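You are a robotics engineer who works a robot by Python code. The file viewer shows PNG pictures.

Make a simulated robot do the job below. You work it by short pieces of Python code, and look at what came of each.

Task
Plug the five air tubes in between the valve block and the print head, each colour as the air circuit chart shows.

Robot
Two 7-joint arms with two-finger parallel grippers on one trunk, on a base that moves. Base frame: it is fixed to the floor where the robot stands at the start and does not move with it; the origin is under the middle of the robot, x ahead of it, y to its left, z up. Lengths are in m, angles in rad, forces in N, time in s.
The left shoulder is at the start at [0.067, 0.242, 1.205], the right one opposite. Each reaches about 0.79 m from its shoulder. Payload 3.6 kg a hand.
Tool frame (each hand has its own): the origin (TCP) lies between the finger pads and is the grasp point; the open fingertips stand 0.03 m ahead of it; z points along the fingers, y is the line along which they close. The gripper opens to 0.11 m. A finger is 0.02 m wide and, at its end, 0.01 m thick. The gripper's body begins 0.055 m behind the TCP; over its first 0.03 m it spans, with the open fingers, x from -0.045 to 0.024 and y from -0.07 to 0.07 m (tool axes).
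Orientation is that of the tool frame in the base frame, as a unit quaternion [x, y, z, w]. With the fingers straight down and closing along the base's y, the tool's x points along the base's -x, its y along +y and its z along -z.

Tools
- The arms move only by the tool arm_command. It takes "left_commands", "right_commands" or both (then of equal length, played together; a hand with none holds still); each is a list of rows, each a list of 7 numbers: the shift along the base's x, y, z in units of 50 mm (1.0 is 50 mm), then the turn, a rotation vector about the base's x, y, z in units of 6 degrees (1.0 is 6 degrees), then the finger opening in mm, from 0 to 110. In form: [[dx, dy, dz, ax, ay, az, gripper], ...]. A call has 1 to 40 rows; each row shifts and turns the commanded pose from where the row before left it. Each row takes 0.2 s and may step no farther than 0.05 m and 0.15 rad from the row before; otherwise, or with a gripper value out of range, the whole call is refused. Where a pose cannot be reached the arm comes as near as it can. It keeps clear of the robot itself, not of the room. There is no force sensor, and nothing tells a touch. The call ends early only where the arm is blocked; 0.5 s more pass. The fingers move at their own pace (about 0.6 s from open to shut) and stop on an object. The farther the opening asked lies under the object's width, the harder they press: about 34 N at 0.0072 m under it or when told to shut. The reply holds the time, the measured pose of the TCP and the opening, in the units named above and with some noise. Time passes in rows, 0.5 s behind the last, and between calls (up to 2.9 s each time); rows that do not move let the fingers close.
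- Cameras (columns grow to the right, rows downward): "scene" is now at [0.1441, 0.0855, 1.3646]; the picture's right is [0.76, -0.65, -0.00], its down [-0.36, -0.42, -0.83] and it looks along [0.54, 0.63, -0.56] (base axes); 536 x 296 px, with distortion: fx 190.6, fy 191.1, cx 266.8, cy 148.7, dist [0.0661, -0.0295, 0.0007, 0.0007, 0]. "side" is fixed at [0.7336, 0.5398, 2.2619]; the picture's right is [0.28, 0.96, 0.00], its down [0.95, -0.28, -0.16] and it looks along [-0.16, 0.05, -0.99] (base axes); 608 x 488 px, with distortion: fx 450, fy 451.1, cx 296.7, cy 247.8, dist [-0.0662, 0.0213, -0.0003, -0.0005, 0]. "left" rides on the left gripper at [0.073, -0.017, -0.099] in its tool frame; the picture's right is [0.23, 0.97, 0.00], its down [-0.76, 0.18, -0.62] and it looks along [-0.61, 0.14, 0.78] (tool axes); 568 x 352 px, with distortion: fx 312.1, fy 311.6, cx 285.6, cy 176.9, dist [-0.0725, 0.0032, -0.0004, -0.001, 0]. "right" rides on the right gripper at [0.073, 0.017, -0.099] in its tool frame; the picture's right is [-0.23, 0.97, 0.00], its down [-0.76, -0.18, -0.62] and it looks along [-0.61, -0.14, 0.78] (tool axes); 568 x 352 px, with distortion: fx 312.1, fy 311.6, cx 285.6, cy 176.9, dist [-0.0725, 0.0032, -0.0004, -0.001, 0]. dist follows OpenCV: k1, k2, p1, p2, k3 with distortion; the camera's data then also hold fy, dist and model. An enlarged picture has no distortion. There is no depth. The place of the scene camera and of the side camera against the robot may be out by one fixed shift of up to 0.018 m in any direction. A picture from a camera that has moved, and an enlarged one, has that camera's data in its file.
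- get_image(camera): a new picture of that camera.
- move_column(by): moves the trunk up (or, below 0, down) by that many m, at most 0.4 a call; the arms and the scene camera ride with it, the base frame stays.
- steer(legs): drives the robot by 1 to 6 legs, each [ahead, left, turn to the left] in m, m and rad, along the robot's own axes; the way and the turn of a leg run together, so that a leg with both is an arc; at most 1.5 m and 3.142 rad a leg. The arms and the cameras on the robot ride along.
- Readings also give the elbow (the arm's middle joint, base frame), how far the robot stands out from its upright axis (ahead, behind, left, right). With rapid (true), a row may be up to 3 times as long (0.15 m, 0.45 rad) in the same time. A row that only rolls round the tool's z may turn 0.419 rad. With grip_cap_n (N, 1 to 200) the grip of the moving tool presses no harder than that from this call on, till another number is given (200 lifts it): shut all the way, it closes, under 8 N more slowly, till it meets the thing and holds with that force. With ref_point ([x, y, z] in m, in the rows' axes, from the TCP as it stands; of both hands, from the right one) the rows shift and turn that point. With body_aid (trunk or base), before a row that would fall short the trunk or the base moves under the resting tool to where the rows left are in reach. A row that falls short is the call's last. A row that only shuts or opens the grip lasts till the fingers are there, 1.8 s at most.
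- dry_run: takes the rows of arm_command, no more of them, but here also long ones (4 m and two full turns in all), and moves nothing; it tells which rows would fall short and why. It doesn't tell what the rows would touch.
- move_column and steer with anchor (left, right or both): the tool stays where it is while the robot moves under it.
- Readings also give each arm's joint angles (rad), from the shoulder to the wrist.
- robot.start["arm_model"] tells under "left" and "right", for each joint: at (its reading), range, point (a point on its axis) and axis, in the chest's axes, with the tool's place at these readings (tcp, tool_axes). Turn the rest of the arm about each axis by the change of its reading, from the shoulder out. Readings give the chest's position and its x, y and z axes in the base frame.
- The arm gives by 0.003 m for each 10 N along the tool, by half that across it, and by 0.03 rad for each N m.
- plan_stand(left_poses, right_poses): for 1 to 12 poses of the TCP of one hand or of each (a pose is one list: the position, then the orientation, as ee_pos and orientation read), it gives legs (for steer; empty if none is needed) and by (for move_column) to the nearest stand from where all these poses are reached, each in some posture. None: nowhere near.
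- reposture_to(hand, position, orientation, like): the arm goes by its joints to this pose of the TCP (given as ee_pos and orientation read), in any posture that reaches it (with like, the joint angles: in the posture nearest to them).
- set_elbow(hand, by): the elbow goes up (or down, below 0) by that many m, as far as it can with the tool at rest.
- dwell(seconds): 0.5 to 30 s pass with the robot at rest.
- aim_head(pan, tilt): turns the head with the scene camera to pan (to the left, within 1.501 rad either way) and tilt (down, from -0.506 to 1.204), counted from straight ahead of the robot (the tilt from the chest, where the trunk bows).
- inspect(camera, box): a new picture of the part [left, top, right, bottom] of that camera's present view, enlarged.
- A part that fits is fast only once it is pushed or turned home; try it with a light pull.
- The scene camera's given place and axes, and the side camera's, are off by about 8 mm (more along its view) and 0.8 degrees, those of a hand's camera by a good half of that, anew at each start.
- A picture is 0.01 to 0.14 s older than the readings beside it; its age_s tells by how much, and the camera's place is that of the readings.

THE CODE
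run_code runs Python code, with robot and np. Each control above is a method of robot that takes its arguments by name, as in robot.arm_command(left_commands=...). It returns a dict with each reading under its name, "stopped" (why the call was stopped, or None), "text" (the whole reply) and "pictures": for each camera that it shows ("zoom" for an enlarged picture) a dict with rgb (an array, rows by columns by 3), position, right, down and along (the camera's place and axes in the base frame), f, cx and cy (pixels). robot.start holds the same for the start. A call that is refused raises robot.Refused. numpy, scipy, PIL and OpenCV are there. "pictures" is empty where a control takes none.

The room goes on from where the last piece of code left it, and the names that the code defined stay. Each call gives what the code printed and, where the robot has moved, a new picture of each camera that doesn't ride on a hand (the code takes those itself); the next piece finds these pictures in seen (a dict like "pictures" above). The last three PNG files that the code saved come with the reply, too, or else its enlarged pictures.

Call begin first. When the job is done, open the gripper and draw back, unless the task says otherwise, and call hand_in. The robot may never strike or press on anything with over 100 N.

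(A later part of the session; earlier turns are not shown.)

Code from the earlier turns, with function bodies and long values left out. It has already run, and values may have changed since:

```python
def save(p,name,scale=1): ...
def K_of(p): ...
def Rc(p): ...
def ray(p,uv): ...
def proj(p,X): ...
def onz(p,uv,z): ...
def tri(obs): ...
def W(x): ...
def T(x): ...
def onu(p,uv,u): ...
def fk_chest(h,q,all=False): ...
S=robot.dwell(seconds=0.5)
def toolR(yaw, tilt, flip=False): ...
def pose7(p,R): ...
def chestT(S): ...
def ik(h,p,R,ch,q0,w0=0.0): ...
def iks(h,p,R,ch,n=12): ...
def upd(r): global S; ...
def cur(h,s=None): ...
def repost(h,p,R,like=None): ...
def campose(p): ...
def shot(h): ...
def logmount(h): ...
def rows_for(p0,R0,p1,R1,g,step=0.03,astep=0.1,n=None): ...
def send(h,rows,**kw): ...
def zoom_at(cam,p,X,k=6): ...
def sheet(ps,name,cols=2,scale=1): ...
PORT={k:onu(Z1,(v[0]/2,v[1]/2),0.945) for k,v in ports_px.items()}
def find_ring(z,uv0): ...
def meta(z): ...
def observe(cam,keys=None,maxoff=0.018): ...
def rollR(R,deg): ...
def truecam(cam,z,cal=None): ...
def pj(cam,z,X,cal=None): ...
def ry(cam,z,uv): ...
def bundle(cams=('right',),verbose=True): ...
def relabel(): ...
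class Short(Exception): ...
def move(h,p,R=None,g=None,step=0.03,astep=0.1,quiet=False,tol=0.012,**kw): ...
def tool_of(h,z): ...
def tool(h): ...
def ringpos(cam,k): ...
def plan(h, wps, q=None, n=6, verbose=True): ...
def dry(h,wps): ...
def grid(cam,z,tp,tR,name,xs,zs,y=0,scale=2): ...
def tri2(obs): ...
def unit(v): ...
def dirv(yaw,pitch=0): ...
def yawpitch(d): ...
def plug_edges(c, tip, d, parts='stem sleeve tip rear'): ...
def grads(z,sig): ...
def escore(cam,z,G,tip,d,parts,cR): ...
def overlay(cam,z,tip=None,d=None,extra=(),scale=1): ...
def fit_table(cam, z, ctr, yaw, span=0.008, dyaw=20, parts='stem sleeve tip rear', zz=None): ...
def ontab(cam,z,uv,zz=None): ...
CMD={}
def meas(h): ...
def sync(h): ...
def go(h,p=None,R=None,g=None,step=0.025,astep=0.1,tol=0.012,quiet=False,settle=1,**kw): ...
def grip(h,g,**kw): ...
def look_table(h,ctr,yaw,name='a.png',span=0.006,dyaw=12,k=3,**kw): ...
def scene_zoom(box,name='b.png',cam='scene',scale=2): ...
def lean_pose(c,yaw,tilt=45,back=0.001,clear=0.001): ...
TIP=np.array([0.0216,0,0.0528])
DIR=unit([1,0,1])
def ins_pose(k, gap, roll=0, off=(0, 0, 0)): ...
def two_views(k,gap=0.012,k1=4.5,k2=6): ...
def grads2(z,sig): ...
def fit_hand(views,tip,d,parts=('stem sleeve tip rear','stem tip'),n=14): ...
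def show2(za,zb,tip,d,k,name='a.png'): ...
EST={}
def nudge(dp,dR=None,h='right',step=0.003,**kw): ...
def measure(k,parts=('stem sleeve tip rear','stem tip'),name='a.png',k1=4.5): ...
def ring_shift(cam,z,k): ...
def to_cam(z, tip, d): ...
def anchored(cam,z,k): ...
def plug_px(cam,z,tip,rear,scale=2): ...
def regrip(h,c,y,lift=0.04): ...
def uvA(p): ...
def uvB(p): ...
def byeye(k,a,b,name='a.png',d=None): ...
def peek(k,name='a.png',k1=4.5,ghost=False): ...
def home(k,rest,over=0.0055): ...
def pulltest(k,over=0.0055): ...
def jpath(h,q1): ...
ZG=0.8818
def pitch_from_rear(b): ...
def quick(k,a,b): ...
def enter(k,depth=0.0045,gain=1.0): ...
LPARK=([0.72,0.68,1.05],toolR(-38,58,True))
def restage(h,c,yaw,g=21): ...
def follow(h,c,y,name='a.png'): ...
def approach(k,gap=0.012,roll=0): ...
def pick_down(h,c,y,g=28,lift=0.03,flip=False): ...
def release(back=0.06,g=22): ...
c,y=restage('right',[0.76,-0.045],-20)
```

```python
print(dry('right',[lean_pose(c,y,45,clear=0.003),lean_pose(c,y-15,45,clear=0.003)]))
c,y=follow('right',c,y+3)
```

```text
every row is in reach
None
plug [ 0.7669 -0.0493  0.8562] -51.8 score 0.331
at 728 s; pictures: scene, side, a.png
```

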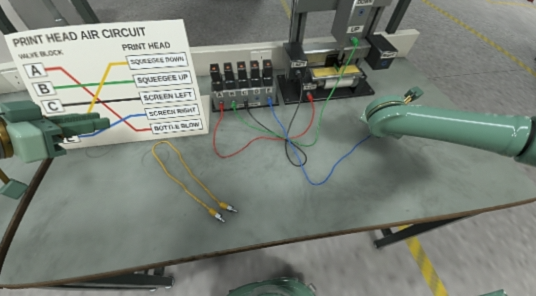

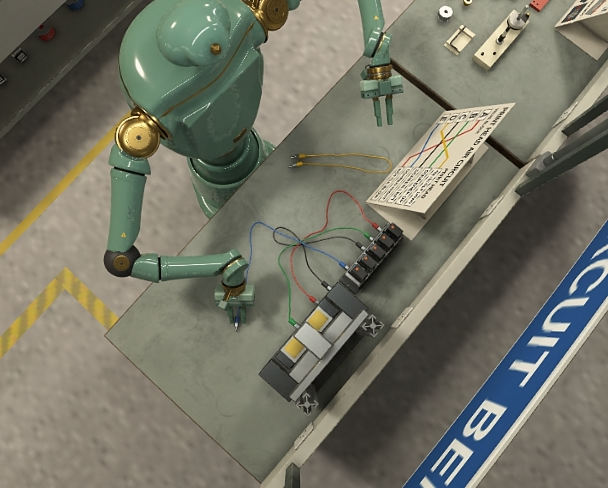

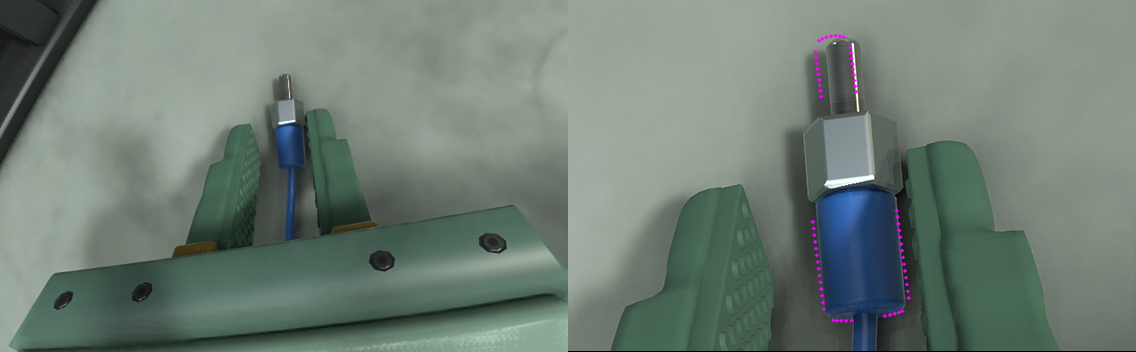

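```python
upd(robot.dwell(seconds=0.5))
print(tool('right')[0],lean_pose(c,y,45,clear=0.003)[0],CMD['right'][0])
c,y=look_table('right',c,-54,span=0.003,dyaw=6)
```

```text
[ 0.7585 -0.0365  0.881 ] [ 0.7575 -0.0374  0.8808] [ 0.7576 -0.0374  0.8807]
plug [ 0.767  -0.0493  0.8562] -52.0 score 0.335
at 728 s; pictures: scene, side, a.png
```

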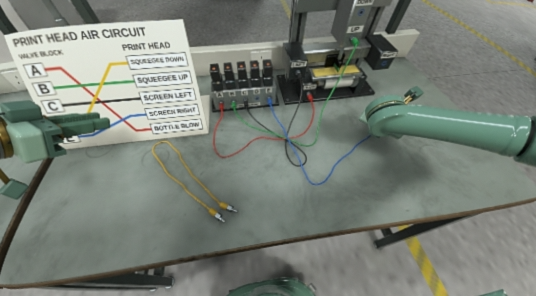

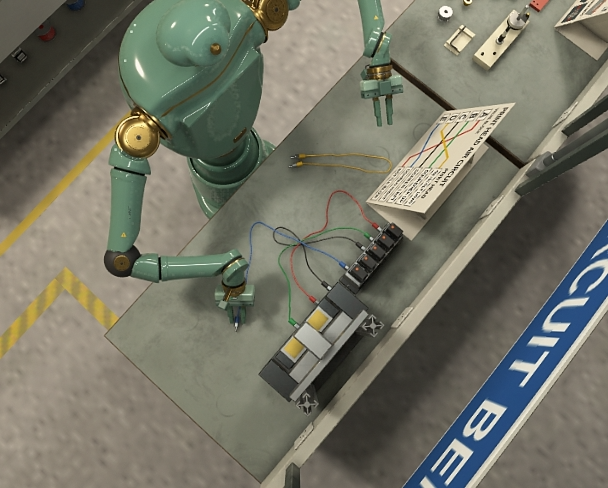

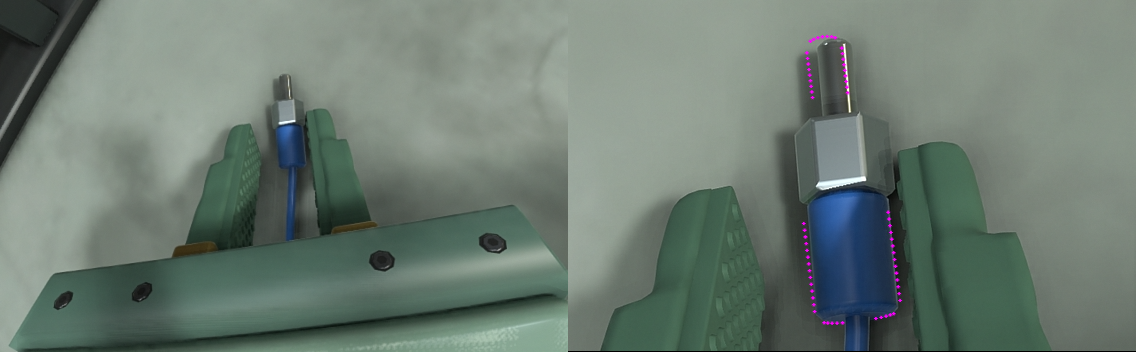

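```python
regrip('right',c,-53.5,lift=0.04)
print(dry('right',[ins_pose('RIGHT',0.09,0),ins_pose('RIGHT',0.04,0),ins_pose('RIGHT',-0.02,0)]))
p=shot('right');tp,tR=tool('right')
z=zoom_at('right',p,tp+tR@TIP-0.022*(tR@DIR),k=3)
sheet([p,overlay('right',z,tp+tR@TIP,tR@DIR)],'a.png')
```

```text
right [ 0.7578 -0.0371  0.878 ] err [ 0.5  0.7 -0.2] deg [ 0. -0. -0.] q [ 1.14  1.03 -1.46  1.79  0.97 -1.77 -0.7 ] w 0.0253 elb [ 0.47 -0.1   1.11]
right grip 0.012
right [ 0.759  -0.0374  0.9167] err [ 1.7  0.5 -1.4] deg [ 0. -0. -0.] q [ 1.19  1.07 -1.42  1.86  1.07 -1.86 -0.71] w 0.012 elb [ 0.46 -0.11  1.12]
every row is in reach
None
at 731 s; pictures: scene, side, a.png
```

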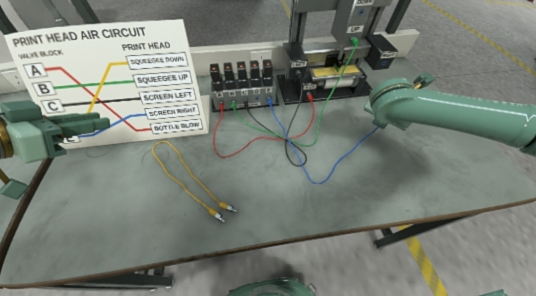

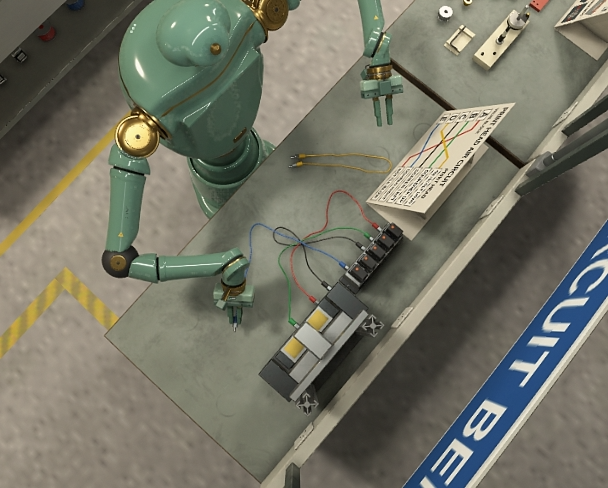

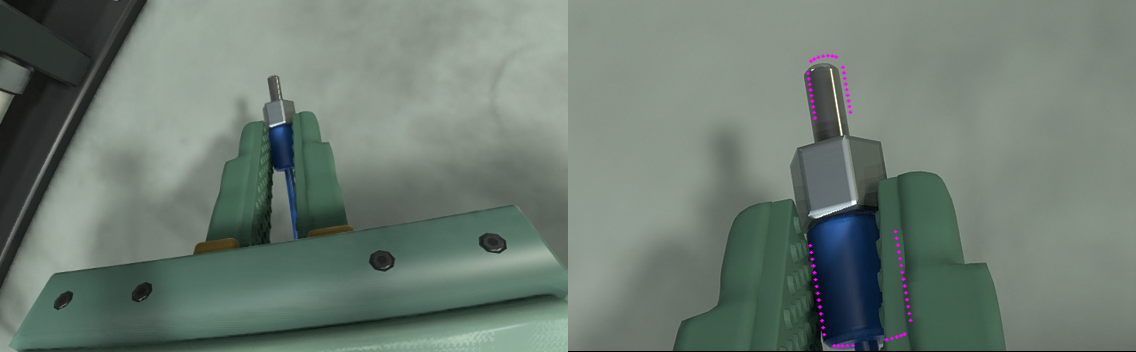

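```python
go('right',[0.77,-0.05,0.99],toolR(-35,45),step=0.015,quiet=True)
go('right',*ins_pose('RIGHT',0.09,0),step=0.015,astep=0.08,quiet=True)
go('right',*ins_pose('RIGHT',0.04,0),step=0.012)
sync('left')
via=([0.76,0.52,1.08],toolR(-55,62,True))
for obs in [([0.80,0.33,1.04],toolR(-70,60,True)),([0.80,0.26,1.04],toolR(-70,60,True))]:
    dry('left',[via,obs])
save(shot('right'),'a.png')
```

```text
right [ 0.8311 -0.0778  0.9999] err [-0.3  3.3 -0.3] deg [-0.1  0.   0.1] q [ 1.36  1.29 -1.36  1.64  1.34 -0.85 -2.41] w 0.0121 elb [ 0.42 -0.14  1.17]
every row is in reach
every row is in reach
at 737 s; pictures: scene, side, a.png
```

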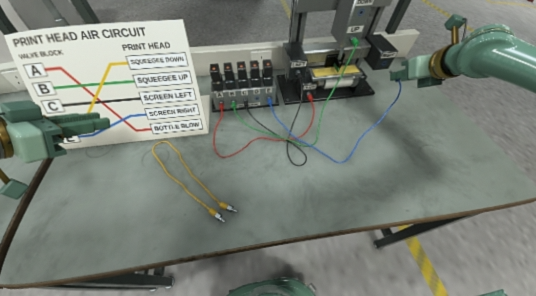

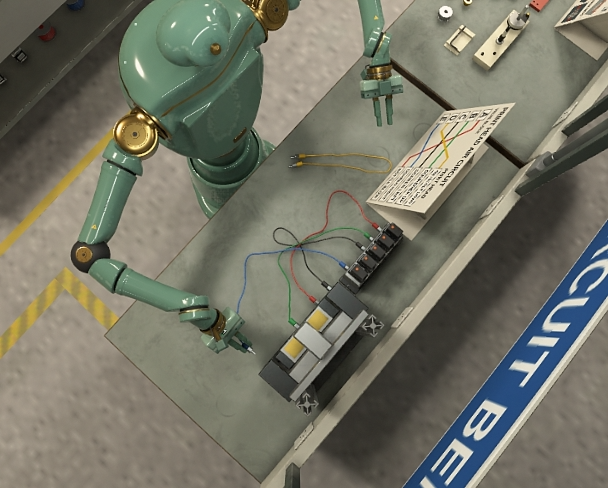

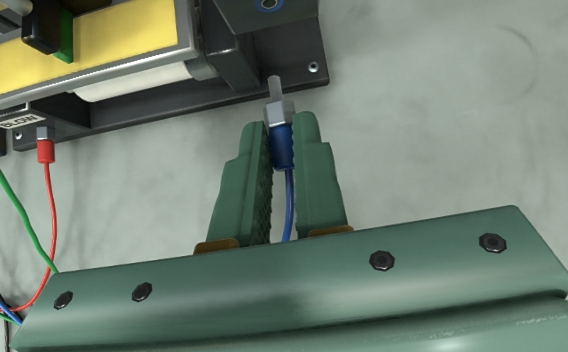

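```python
go('left',*via,step=0.025,quiet=True)
go('left',[0.80,0.27,1.04],toolR(-70,60,True),step=0.02)
sync('right');approach('RIGHT',0.009,0)
```

```text
left [0.8014 0.2716 1.0373] err [ 1.4  1.6 -2.7] deg [ 0.1 -0.3  0.2] q [ 1.22  0.19 -1.1   1.48  1.43 -0.94  0.09] w 0.0203 elb [0.6  0.67 1.07]
right [ 0.8622 -0.0826  1.0004] err [-0.2 -1.5  0.2] deg [-0.1 -0.3 -0.3] q [ 1.38  1.2  -1.35  1.49  1.38 -0.85 -2.49] w 0.012 elb [ 0.44 -0.13  1.16]
nominal [-8.6 -1.8  0.6]
at 746 s; pictures: scene, side, a.png, b.png
```

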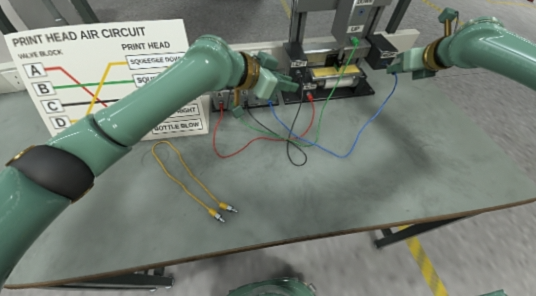

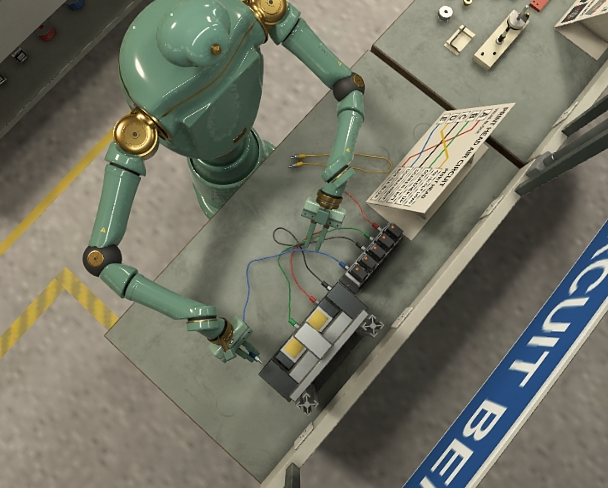

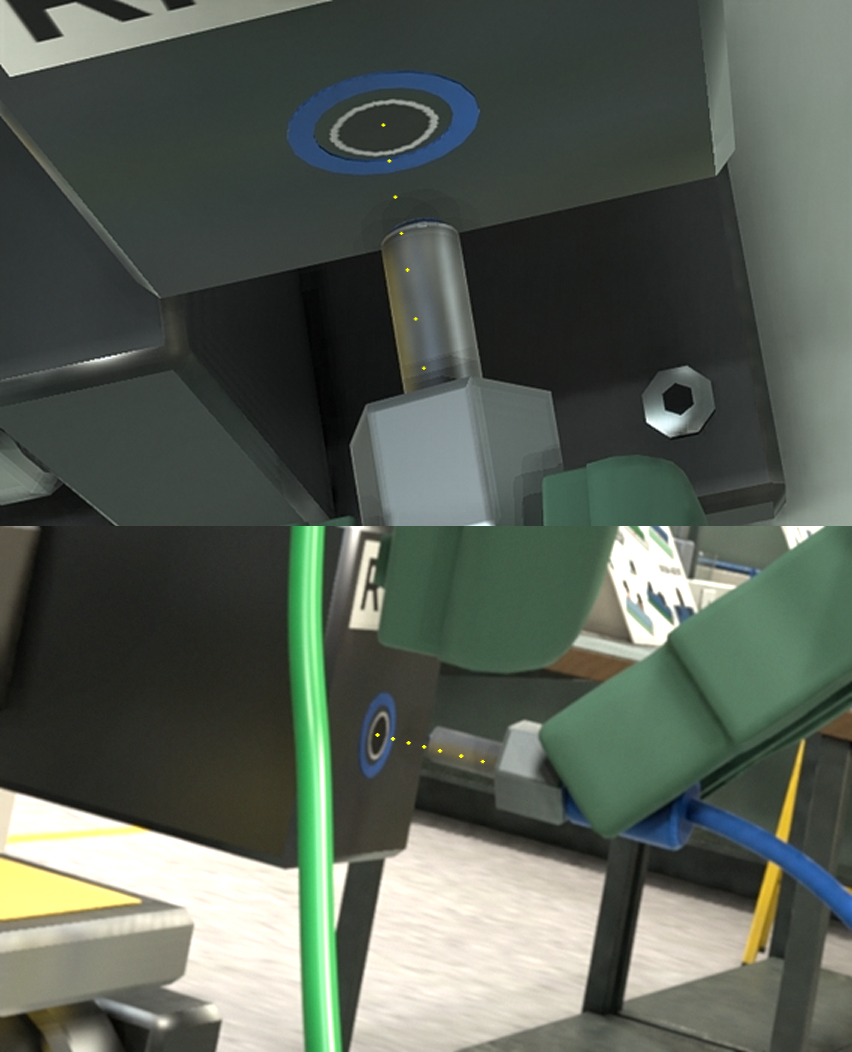

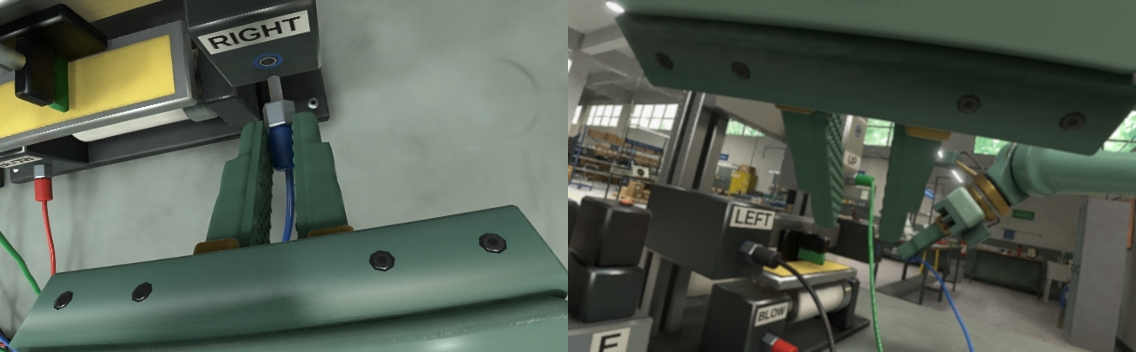

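```python
k='RIGHT'
quick(k,(420,233),(433,744))
nudge(PORT[k]-[0.0025,0,0]-EST['tip'],step=0.002);peek(k)
```

```text
tip-port mm [-9.87 -1.59  0.69] [0.16 0.16]
right [ 0.87   -0.0817  0.9989] err [ 0.3 -2.2 -0.6] deg [-0.  -0.3 -0.4] q [ 1.38  1.17 -1.35  1.46  1.39 -0.85 -2.5 ] w 0.012 elb [ 0.45 -0.13  1.16]
at 748 s; pictures: scene, side, a.png
```

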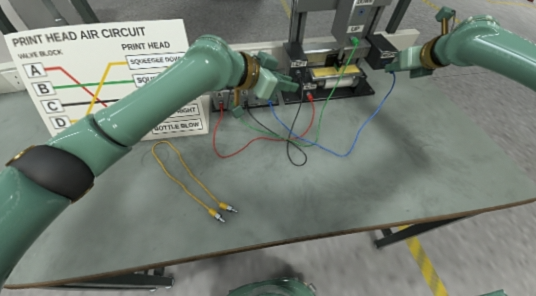

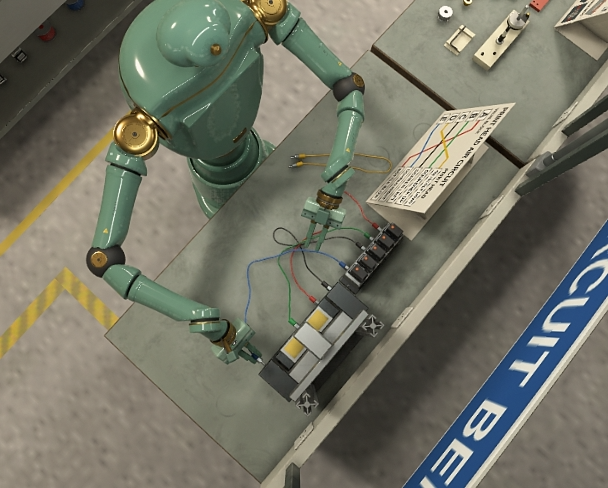

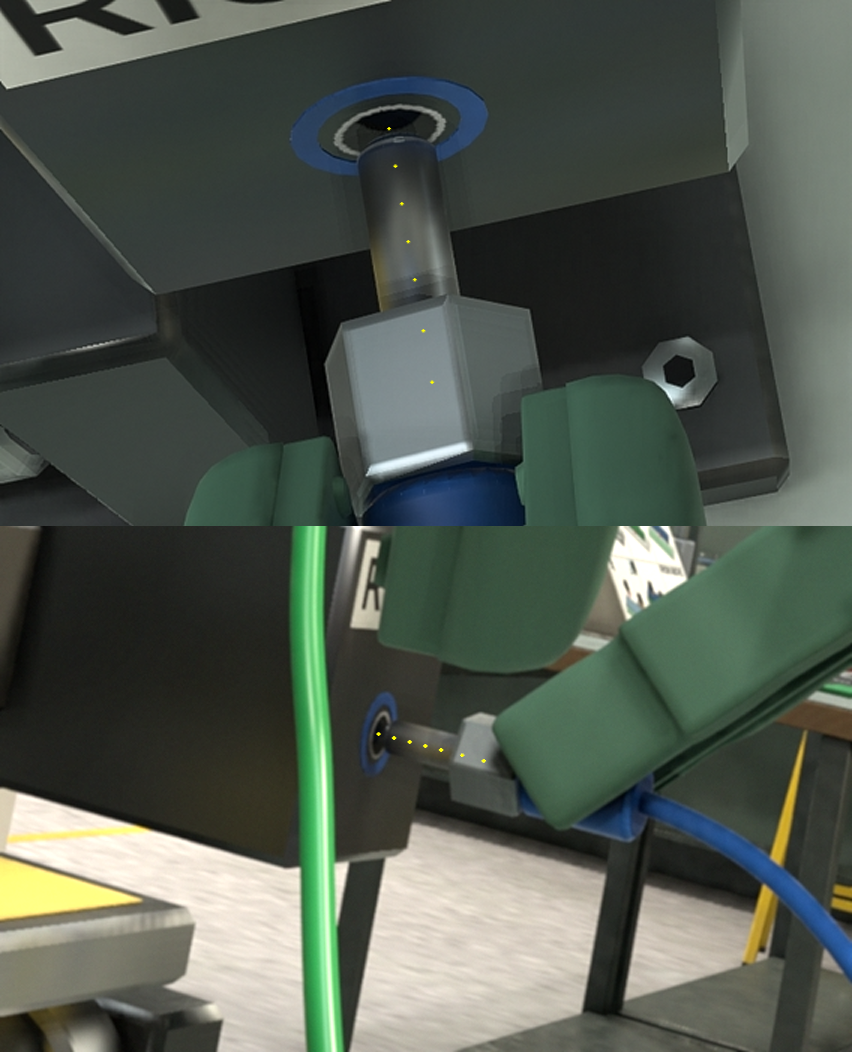

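```python
quick(k,(396,149),(389,737));enter(k,gain=0.85)
```

```text
tip-port mm [-1.87 -0.33 -0.07] [0.15 0.15]
right [ 0.8694 -0.081   0.9993] err [-0.4 -1.8 -0.2] deg [-0.1 -0.3 -0.3] q [ 1.38  1.18 -1.35  1.46  1.39 -0.85 -2.5 ] w 0.012 elb [ 0.45 -0.13  1.16]
right [ 0.8753 -0.0819  0.9993] err [-0.8 -2.7 -0.2] deg [-0.1 -0.2 -0.4] q [ 1.38  1.15 -1.34  1.43  1.4  -0.86 -2.52] w 0.012 elb [ 0.46 -0.13  1.16]
at 750 s; pictures: scene, side, a.png
```

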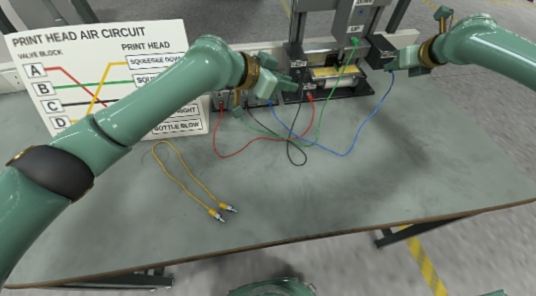

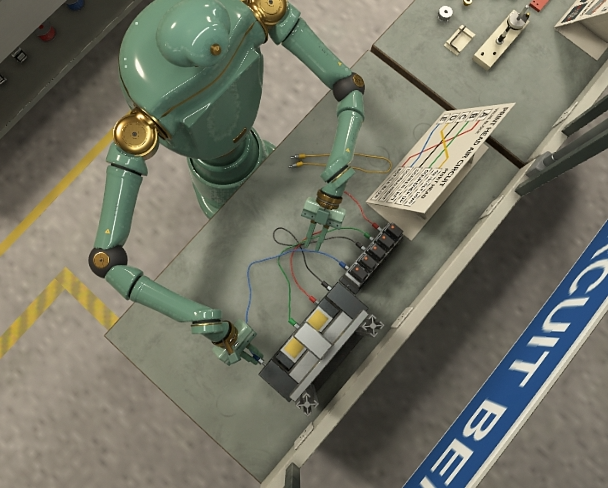

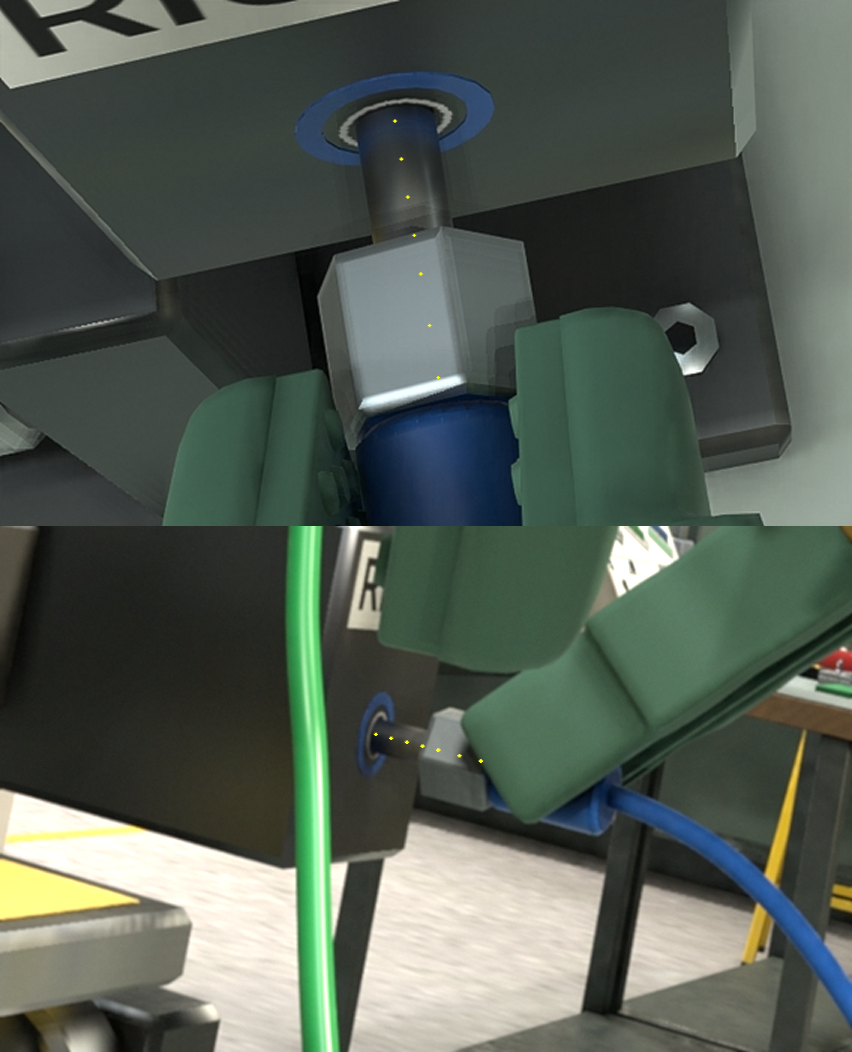

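```python
home(k,0.0100,0.006)
```

```text
right [ 0.8822 -0.0812  0.9996] err [-3.9 -2.1  0.1] deg [-0.1  0.5 -0.3] q [ 1.39  1.12 -1.34  1.38  1.43 -0.87 -2.55] w 0.012 elb [ 0.46 -0.12  1.16]
right [ 0.8866 -0.0814  0.9996] err [-5.5 -2.3  0.1] deg [-0.2  0.6 -0.4] q [ 1.4   1.1  -1.34  1.35  1.43 -0.88 -2.56] w 0.012 elb [ 0.47 -0.12  1.16]
weak ring in right 0.14191631972789764
weak ring in left 0.11191333830356598
at 753 s; pictures: scene, side, a.png
```

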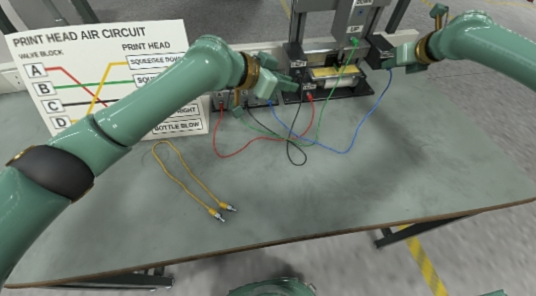

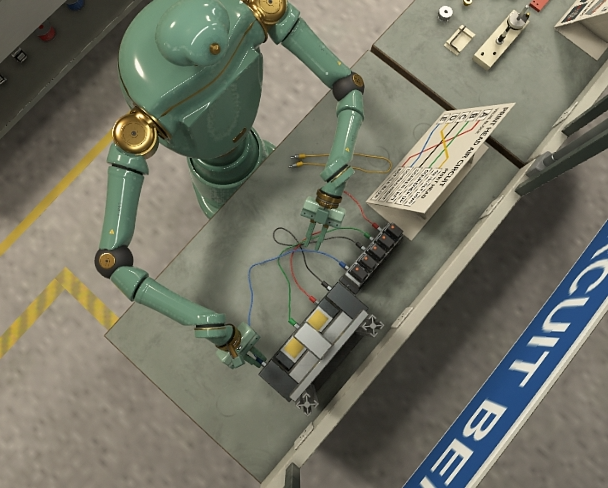

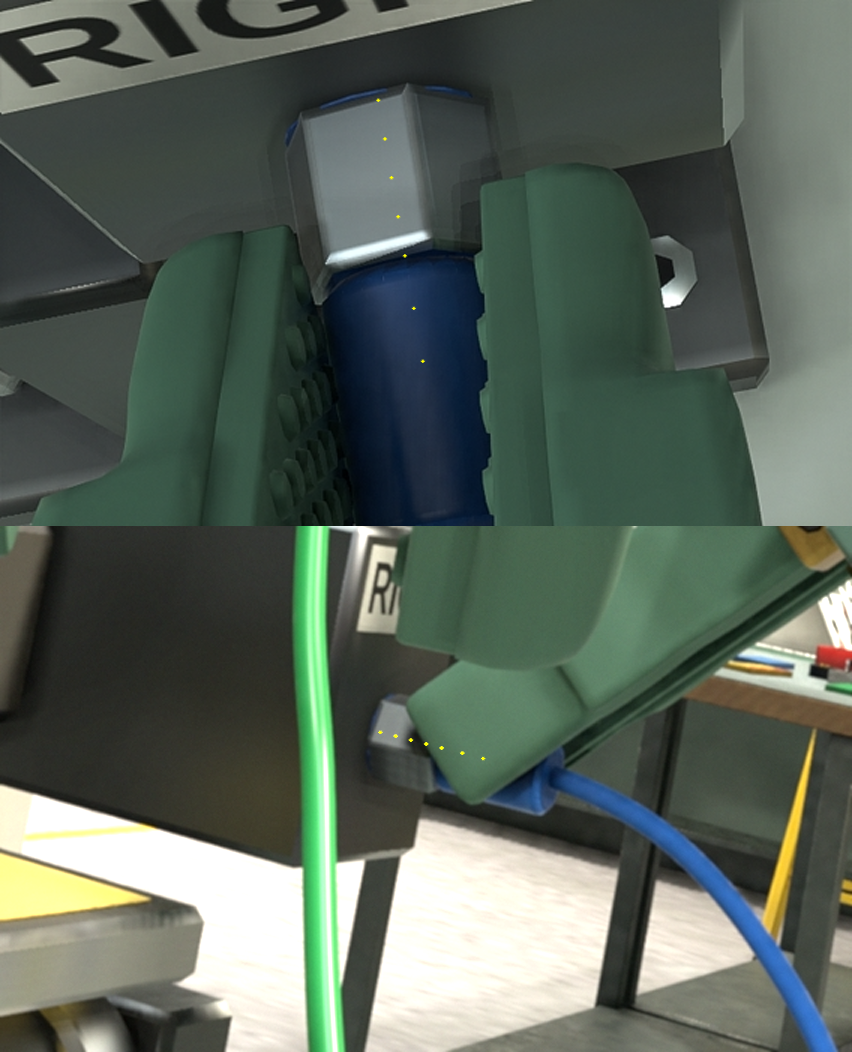

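```python
pulltest(k,0.0055)
```

```text
right [ 0.8872 -0.0819  0.9996] err [ 0.6 -2.7  0.1] deg [-0.1  0.1 -0.3] q [ 1.39  1.11 -1.34  1.37  1.42 -0.87 -2.55] w 0.012 elb [ 0.47 -0.12  1.16]
right [ 0.8869 -0.0804  0.9995] err [ 3.1 -1.2 -0. ] deg [-0.1 -0.2 -0.6] q [ 1.39  1.12 -1.34  1.38  1.4  -0.86 -2.54] w 0.012 elb [ 0.46 -0.12  1.16]
weak ring in left 0.11249718815088272
at 755 s; pictures: scene, side, b.png
```

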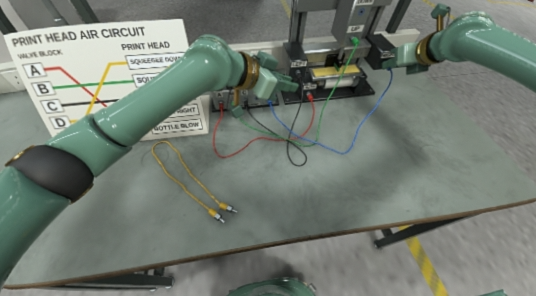

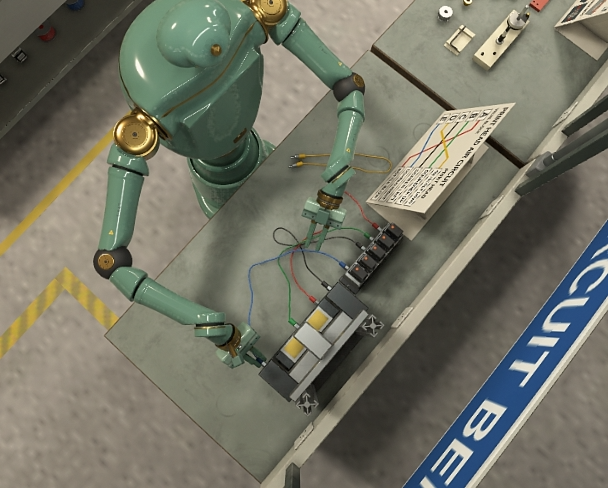

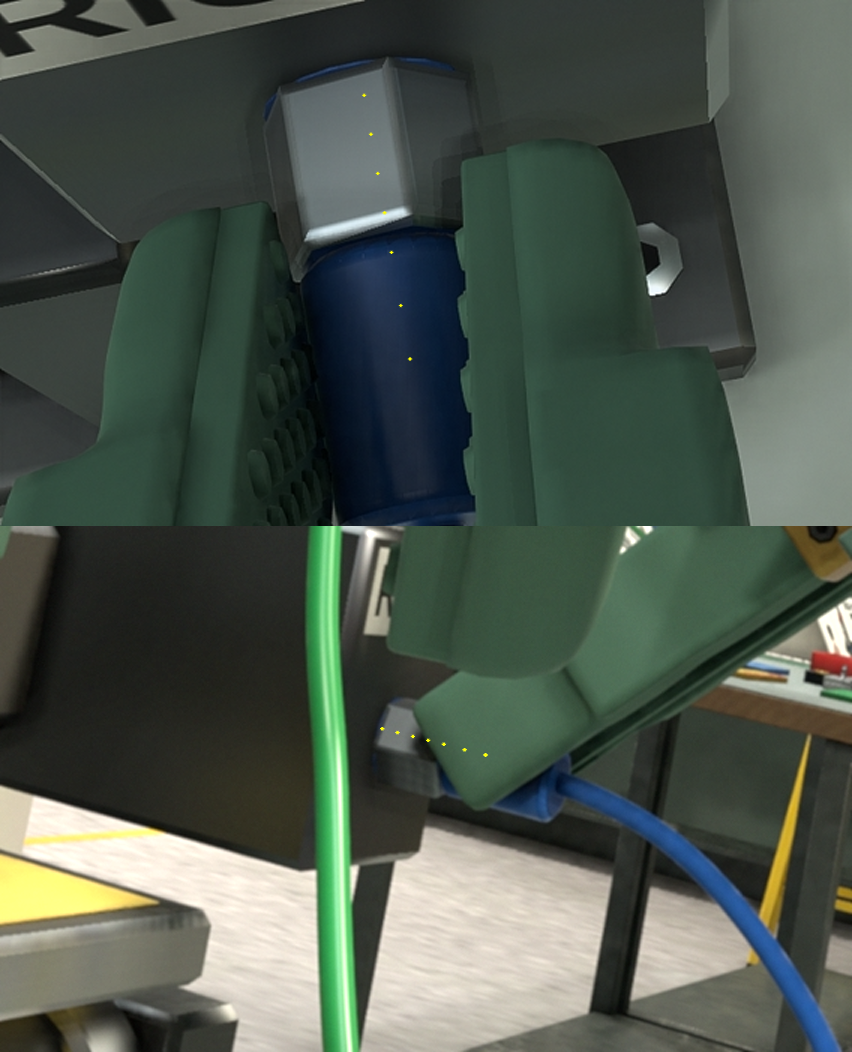

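```python
release(g=24)
sheet([shot('right'),shot('left')['rgb'][::-1,::-1]],'a.png')
sync('left');go('left',*via,quiet=True);go('left',*LPARK)
go('right',[0.76,-0.06,1.08],toolR(-20,25),step=0.02)
scene_zoom([130,110,290,240],'b.png')
```

```text
right grip 0.0241
right [ 0.843  -0.0817  1.063 ] err [-0.9 -2.5  1. ] deg [-0.1 -0.1 -0.2] q [ 1.47  1.27 -1.29  1.61  1.49 -1.04 -2.45] w 0.0241 elb [ 0.42 -0.14  1.18]
left [0.7196 0.6809 1.0522] err [-0.4  0.9  2.2] deg [ 0.4  0.2 -0. ] q [ 0.8   1.51 -0.82  2.22  1.51 -0.55  0.22] w 0.0203 elb [0.36 0.94 1.18]
right [ 0.7605 -0.0597  1.0808] err [0.5 0.3 0.8] deg [ 0.   0.1 -0.2] q [ 1.68  1.29 -1.38  1.8   1.81 -1.74 -1.75] w 0.0241 elb [ 0.42 -0.14  1.2 ]
at 767 s; pictures: scene, side, a.png, b.png
```

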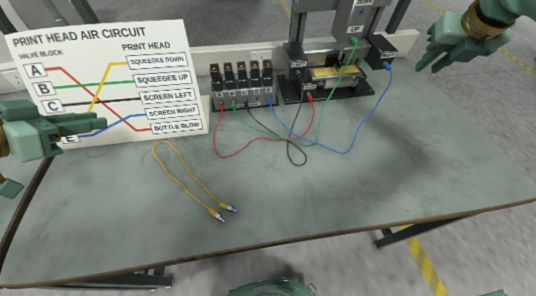

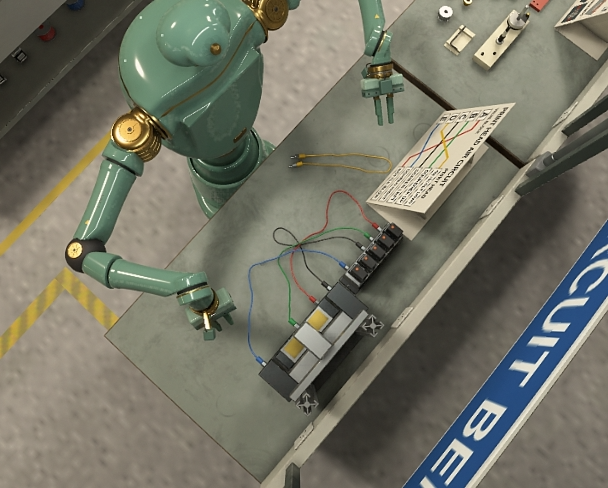

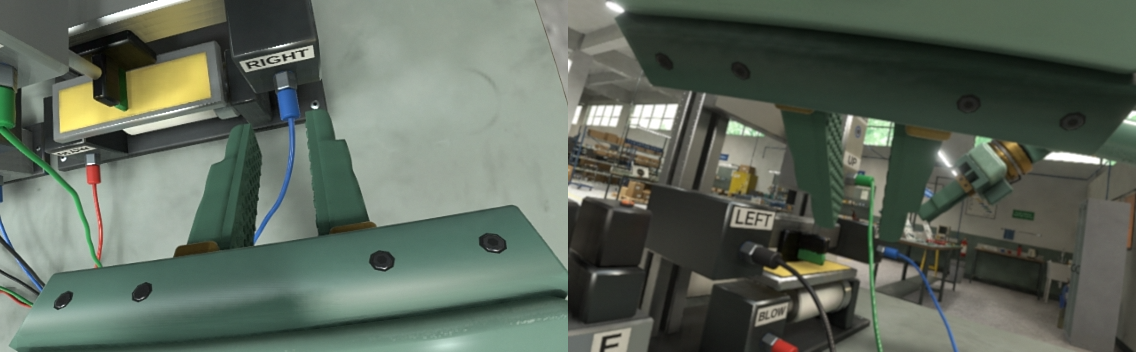

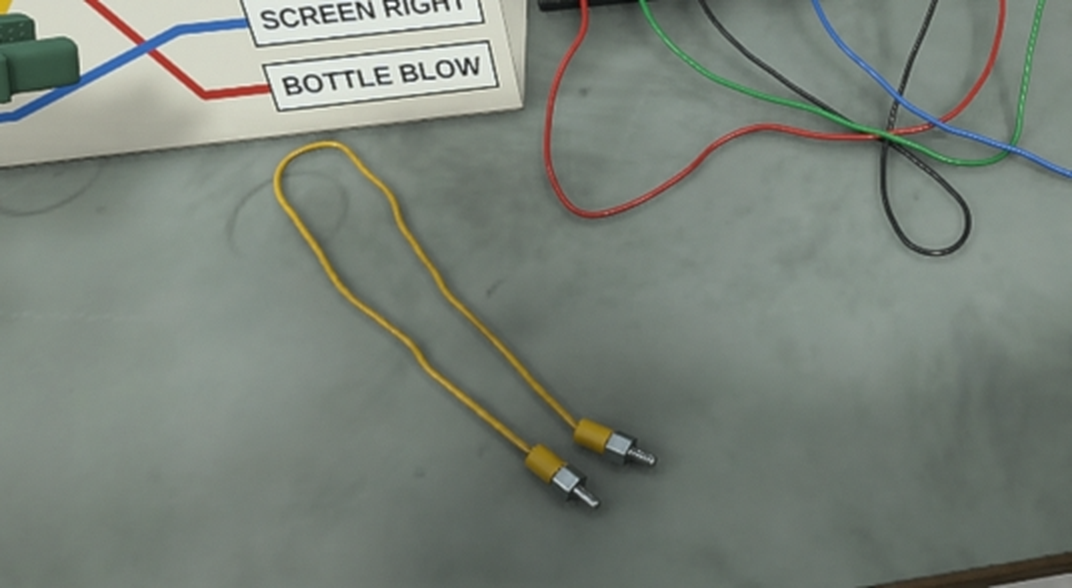

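```python
z=scene_zoom([130,110,290,240],'b.png')
c1,y1=plug_px('scene',z,(655,461),(578,428));c2,y2=plug_px('scene',z,(598,505),(532,455))
print(c1,y1,c2,y2)
```

```text
sleeve [0.5873 0.4564 0.8562] yaw -121.6 len 0.0471
sleeve [0.5749 0.4825 0.8562] yaw -133.1 len 0.0465
[0.5873 0.4564 0.8562] -121.57706966746557 [0.5749 0.4825 0.8562] -133.08049988771592
at 767 s; pictures: b.png
```

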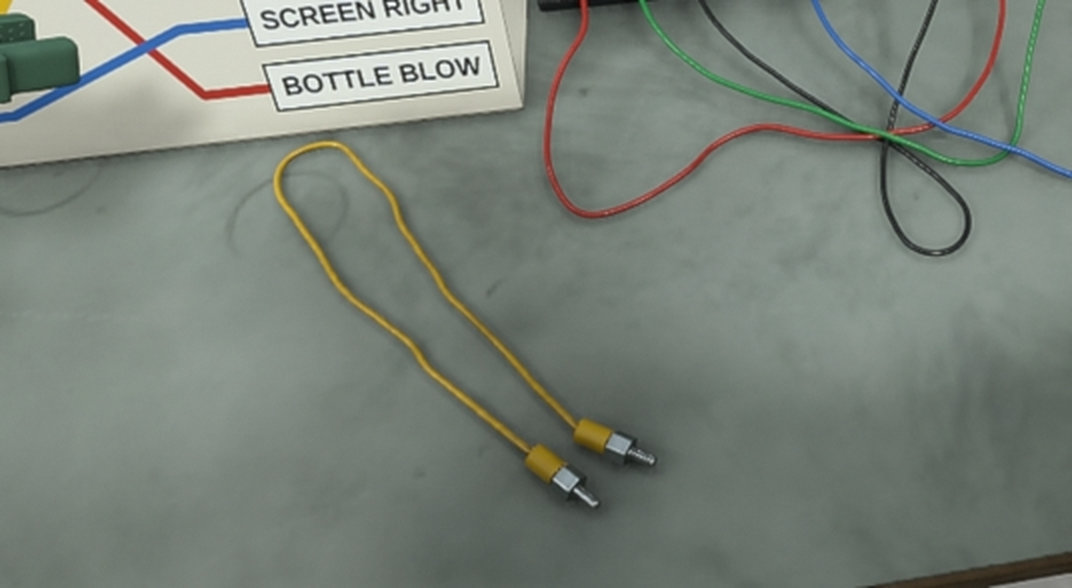

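```python
sync('right')
wps=[([0.66,0.10,1.06],toolR(-50,10)),([0.60,0.33,1.0],toolR(-100,0)),([c1[0],c1[1],0.925],toolR(y1,0)),([c1[0],c1[1],ZG],toolR(y1,0)),([0.64,0.39,0.91],toolR(-75,0)),([0.69,0.37,0.9],toolR(-25,0)),lean_pose([0.69,0.37],-25),lean_pose([0.69,0.37],-50)]
plan('right',wps);dry('right',wps)
```

```text
[0.66 0.1  1.06] q [ 1.82  1.09 -1.56  2.17  2.24 -2.11 -0.49] margin 0.34 err 0.0 elb [ 0.48 -0.11  1.22] wr [0.64 0.13 1.25]
[0.6  0.33 1.  ] q [ 1.8   0.43 -1.72  2.13  2.12 -1.72  0.82] margin 0.3 err 0.0 elb [0.6  0.04 1.23] wr [0.6  0.33 1.19]
[0.5873 0.4564 0.925 ] q [ 1.58  0.01 -1.74  1.78  1.94 -1.72  1.29] margin 0.42 err 0.0 elb [0.62 0.17 1.16] wr [0.59 0.46 1.12]
[0.5873 0.4564 0.8818] q [ 1.41  0.02 -1.71  1.73  1.81 -1.78  1.27] margin 0.42 err 0.0 elb [0.61 0.17 1.11] wr [0.59 0.46 1.07]
[0.64 0.39 0.91] q [ 1.44  0.24 -1.62  1.79  1.88 -1.84  0.31] margin 0.46 err 0.0 elb [0.61 0.1  1.12] wr [0.64 0.39 1.1 ]
[0.69 0.37 0.9 ] q [ 1.39  0.27 -1.55  1.64  1.86 -1.86 -0.75] margin 0.65 err 0.0 elb [0.6  0.09 1.11] wr [0.69 0.37 1.09]
[0.6763 0.3764 0.8788] q [ 1.44  0.03 -1.96  1.8   1.47 -2.28  0.02] margin 0.43 err 0.0 elb [0.61 0.17 1.11] wr [0.55 0.43 1.01]
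[0.6803 0.3816 0.8788] q [ 1.53 -0.16 -2.03  1.51  1.88 -2.3   0.35] margin 0.24 err 0.0 elb [0.61 0.22 1.14] wr [0.59 0.48 1.01]
every row is in reach
at 767 s; pictures: scene, side
```

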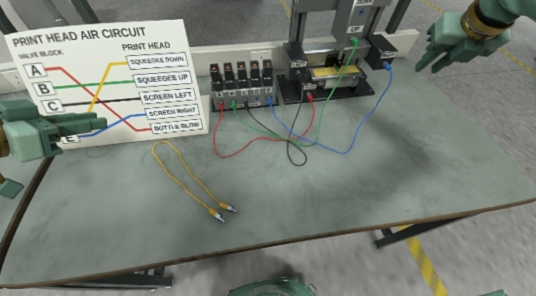

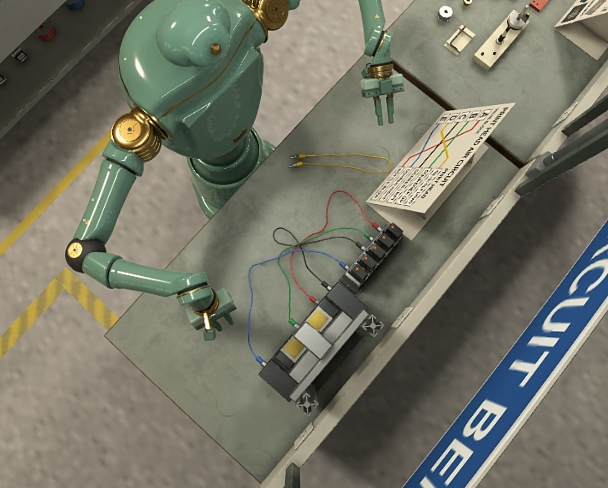

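```python
for w in wps[:2]: go('right',*w,g=28,quiet=True)
go('right',*wps[2],step=0.02)
upd(robot.dwell(seconds=0.5))
c,y=look_table('right',c1,y1,span=0.008,dyaw=14)
```

```text
right [0.5865 0.453  0.9252] err [-0.8 -3.5  0.2] deg [-0.1  0.3  0. ] q [ 1.72 -0.01 -1.86  1.79  1.97 -1.52  1.23] w 0.0281 elb [0.62 0.18 1.2 ]
plug [0.587  0.4561 0.8562] -122.0 score 0.415
at 775 s; pictures: scene, side, a.png
```

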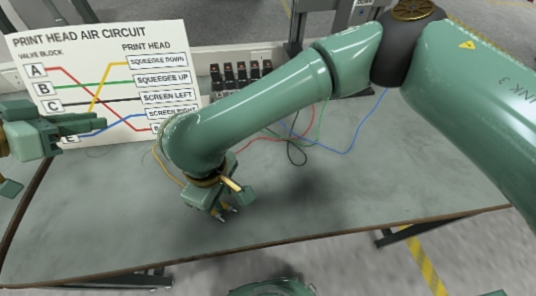

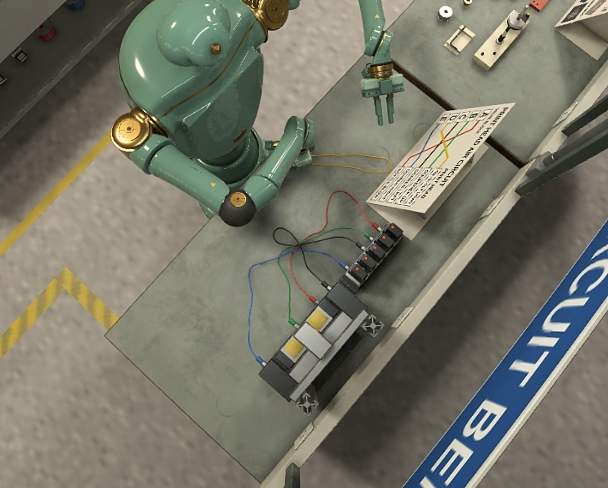

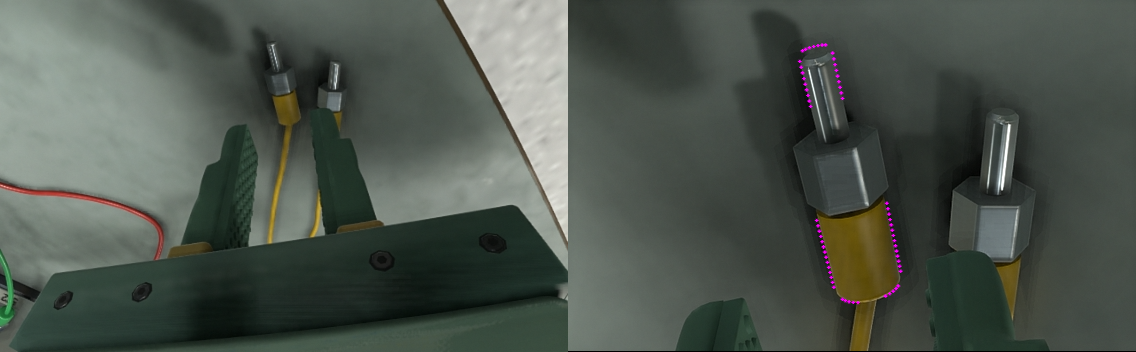

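```python
left=np.array([-np.sin(np.radians(y)),np.cos(np.radians(y)),0])
tgt=np.r_[c[:2],ZG]-0.0005*dirv(y)+0.001*left
e=tool('right')[0]-CMD['right'][0];e[2]*=0.5
go('right',tgt+[0,0,0.016]-0.8*e,toolR(y,0),g=19,step=0.01)
upd(robot.dwell(seconds=0.5))
print((tool('right')[0]-tgt)*1000, np.dot(tool('right')[0]-tgt,left)*1000)
c,y=look_table('right',c,y,span=0.003,dyaw=6)
```

```text
right [0.586  0.4568 0.8977] err [-2.8 -2.  -0. ] deg [-0.   0.3  0.1] q [ 1.66 -0.03 -1.9   1.75  1.9  -1.49  1.22] w 0.0191 elb [0.62 0.18 1.18]
[-1.611   1.0536 15.8606] -1.9245182241414982
plug [0.586  0.4566 0.8562] -122.1 score 0.458
at 776 s; pictures: scene, side, a.png
```

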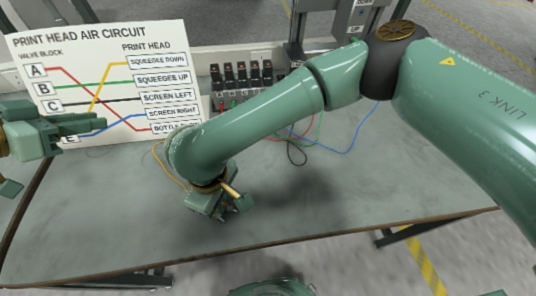

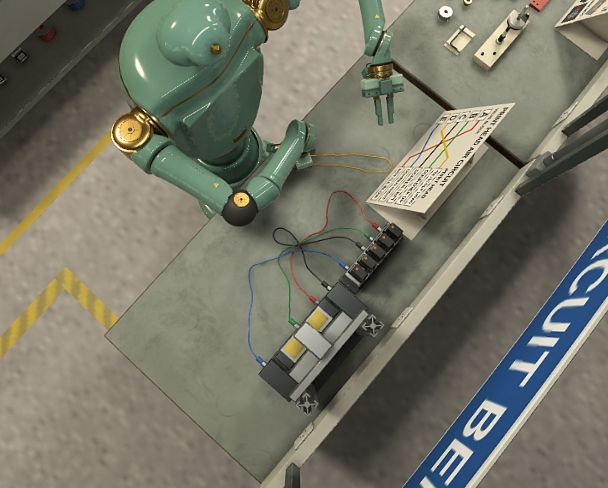

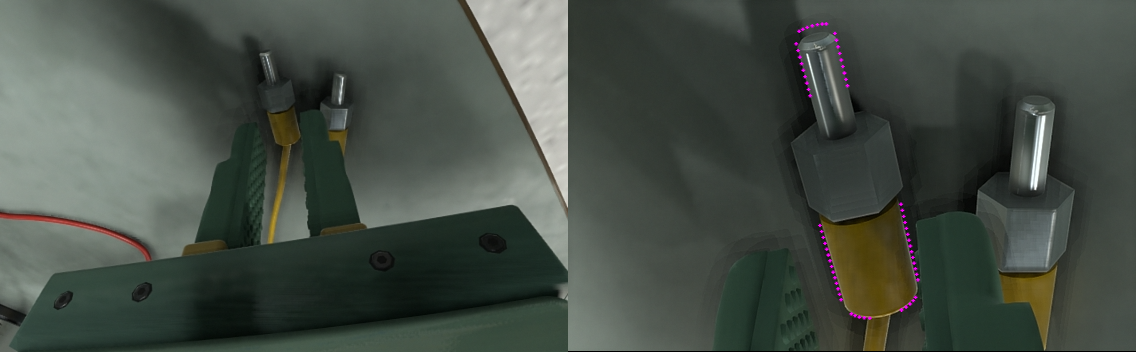

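```python
go('right',CMD['right'][0]+0.001*left+[0,0,-0.008],step=0.004)
print(np.dot(tool('right')[0]-c,left)*1000)
go('right',CMD['right'][0]+[0,0,-0.008],step=0.004)
print(np.dot(tool('right')[0]-c,left)*1000)
p1=shot('right')
grip('right',0)
go('right',CMD['right'][0]+[0,0,0.025],step=0.008)
sheet([p1,shot('right')],'a.png')
```

```text
right [0.5889 0.4558 0.8901] err [-0.8 -2.5  0.3] deg [-0.1  0.2  0.1] q [ 1.64 -0.03 -1.91  1.74  1.88 -1.48  1.21] w 0.0191 elb [0.62 0.18 1.18]
3.3884304485610865
right [0.5885 0.4567 0.881 ] err [-1.2 -1.5 -0.7] deg [0.  0.3 0.1] q [ 1.62 -0.03 -1.92  1.72  1.86 -1.48  1.2 ] w 0.0191 elb [0.62 0.19 1.17]
2.3671650296266193
right grip 0.0125
right [0.5889 0.4563 0.9079] err [-0.8 -1.9  1.1] deg [-0.1  0.3  0.1] q [ 1.68 -0.03 -1.89  1.75  1.93 -1.5   1.21] w 0.0125 elb [0.62 0.19 1.19]
at 781 s; pictures: scene, side, a.png
```

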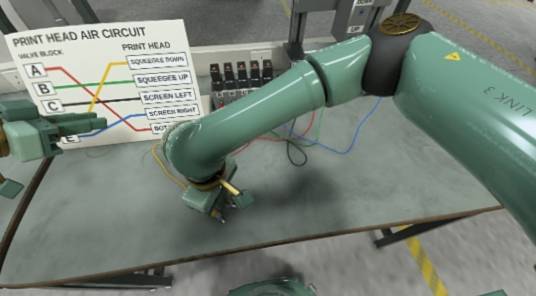

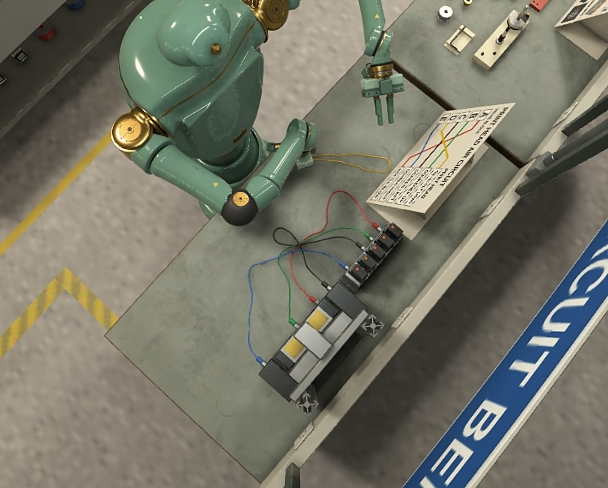

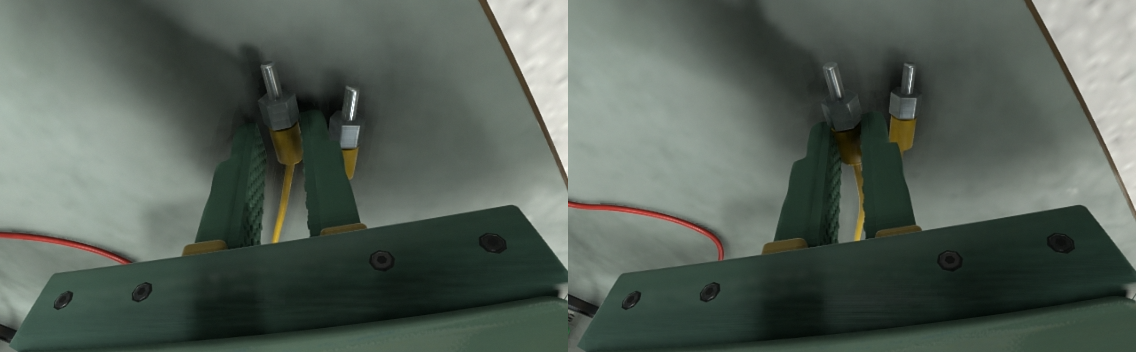

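```python
go('right',[0.585,0.37,0.905],toolR(-90,0),step=0.012,quiet=True)
go('right',[0.59,0.33,0.905],toolR(-45,0),step=0.012,quiet=True)
go('right',[0.63,0.33,0.90],toolR(-5,0),step=0.012,quiet=True)
go('right',[0.70,0.36,0.90],toolR(5,0),step=0.012)
save(shot('right'),'a.png')
```

```text
right [0.6998 0.3575 0.9003] err [-0.2 -2.5  0.3] deg [-0.1 -0.3 -0.4] q [ 1.51  0.29 -1.68  1.63  1.89 -1.71 -1.34] w 0.0125 elb [0.61 0.09 1.14]
at 789 s; pictures: scene, side, a.png
```

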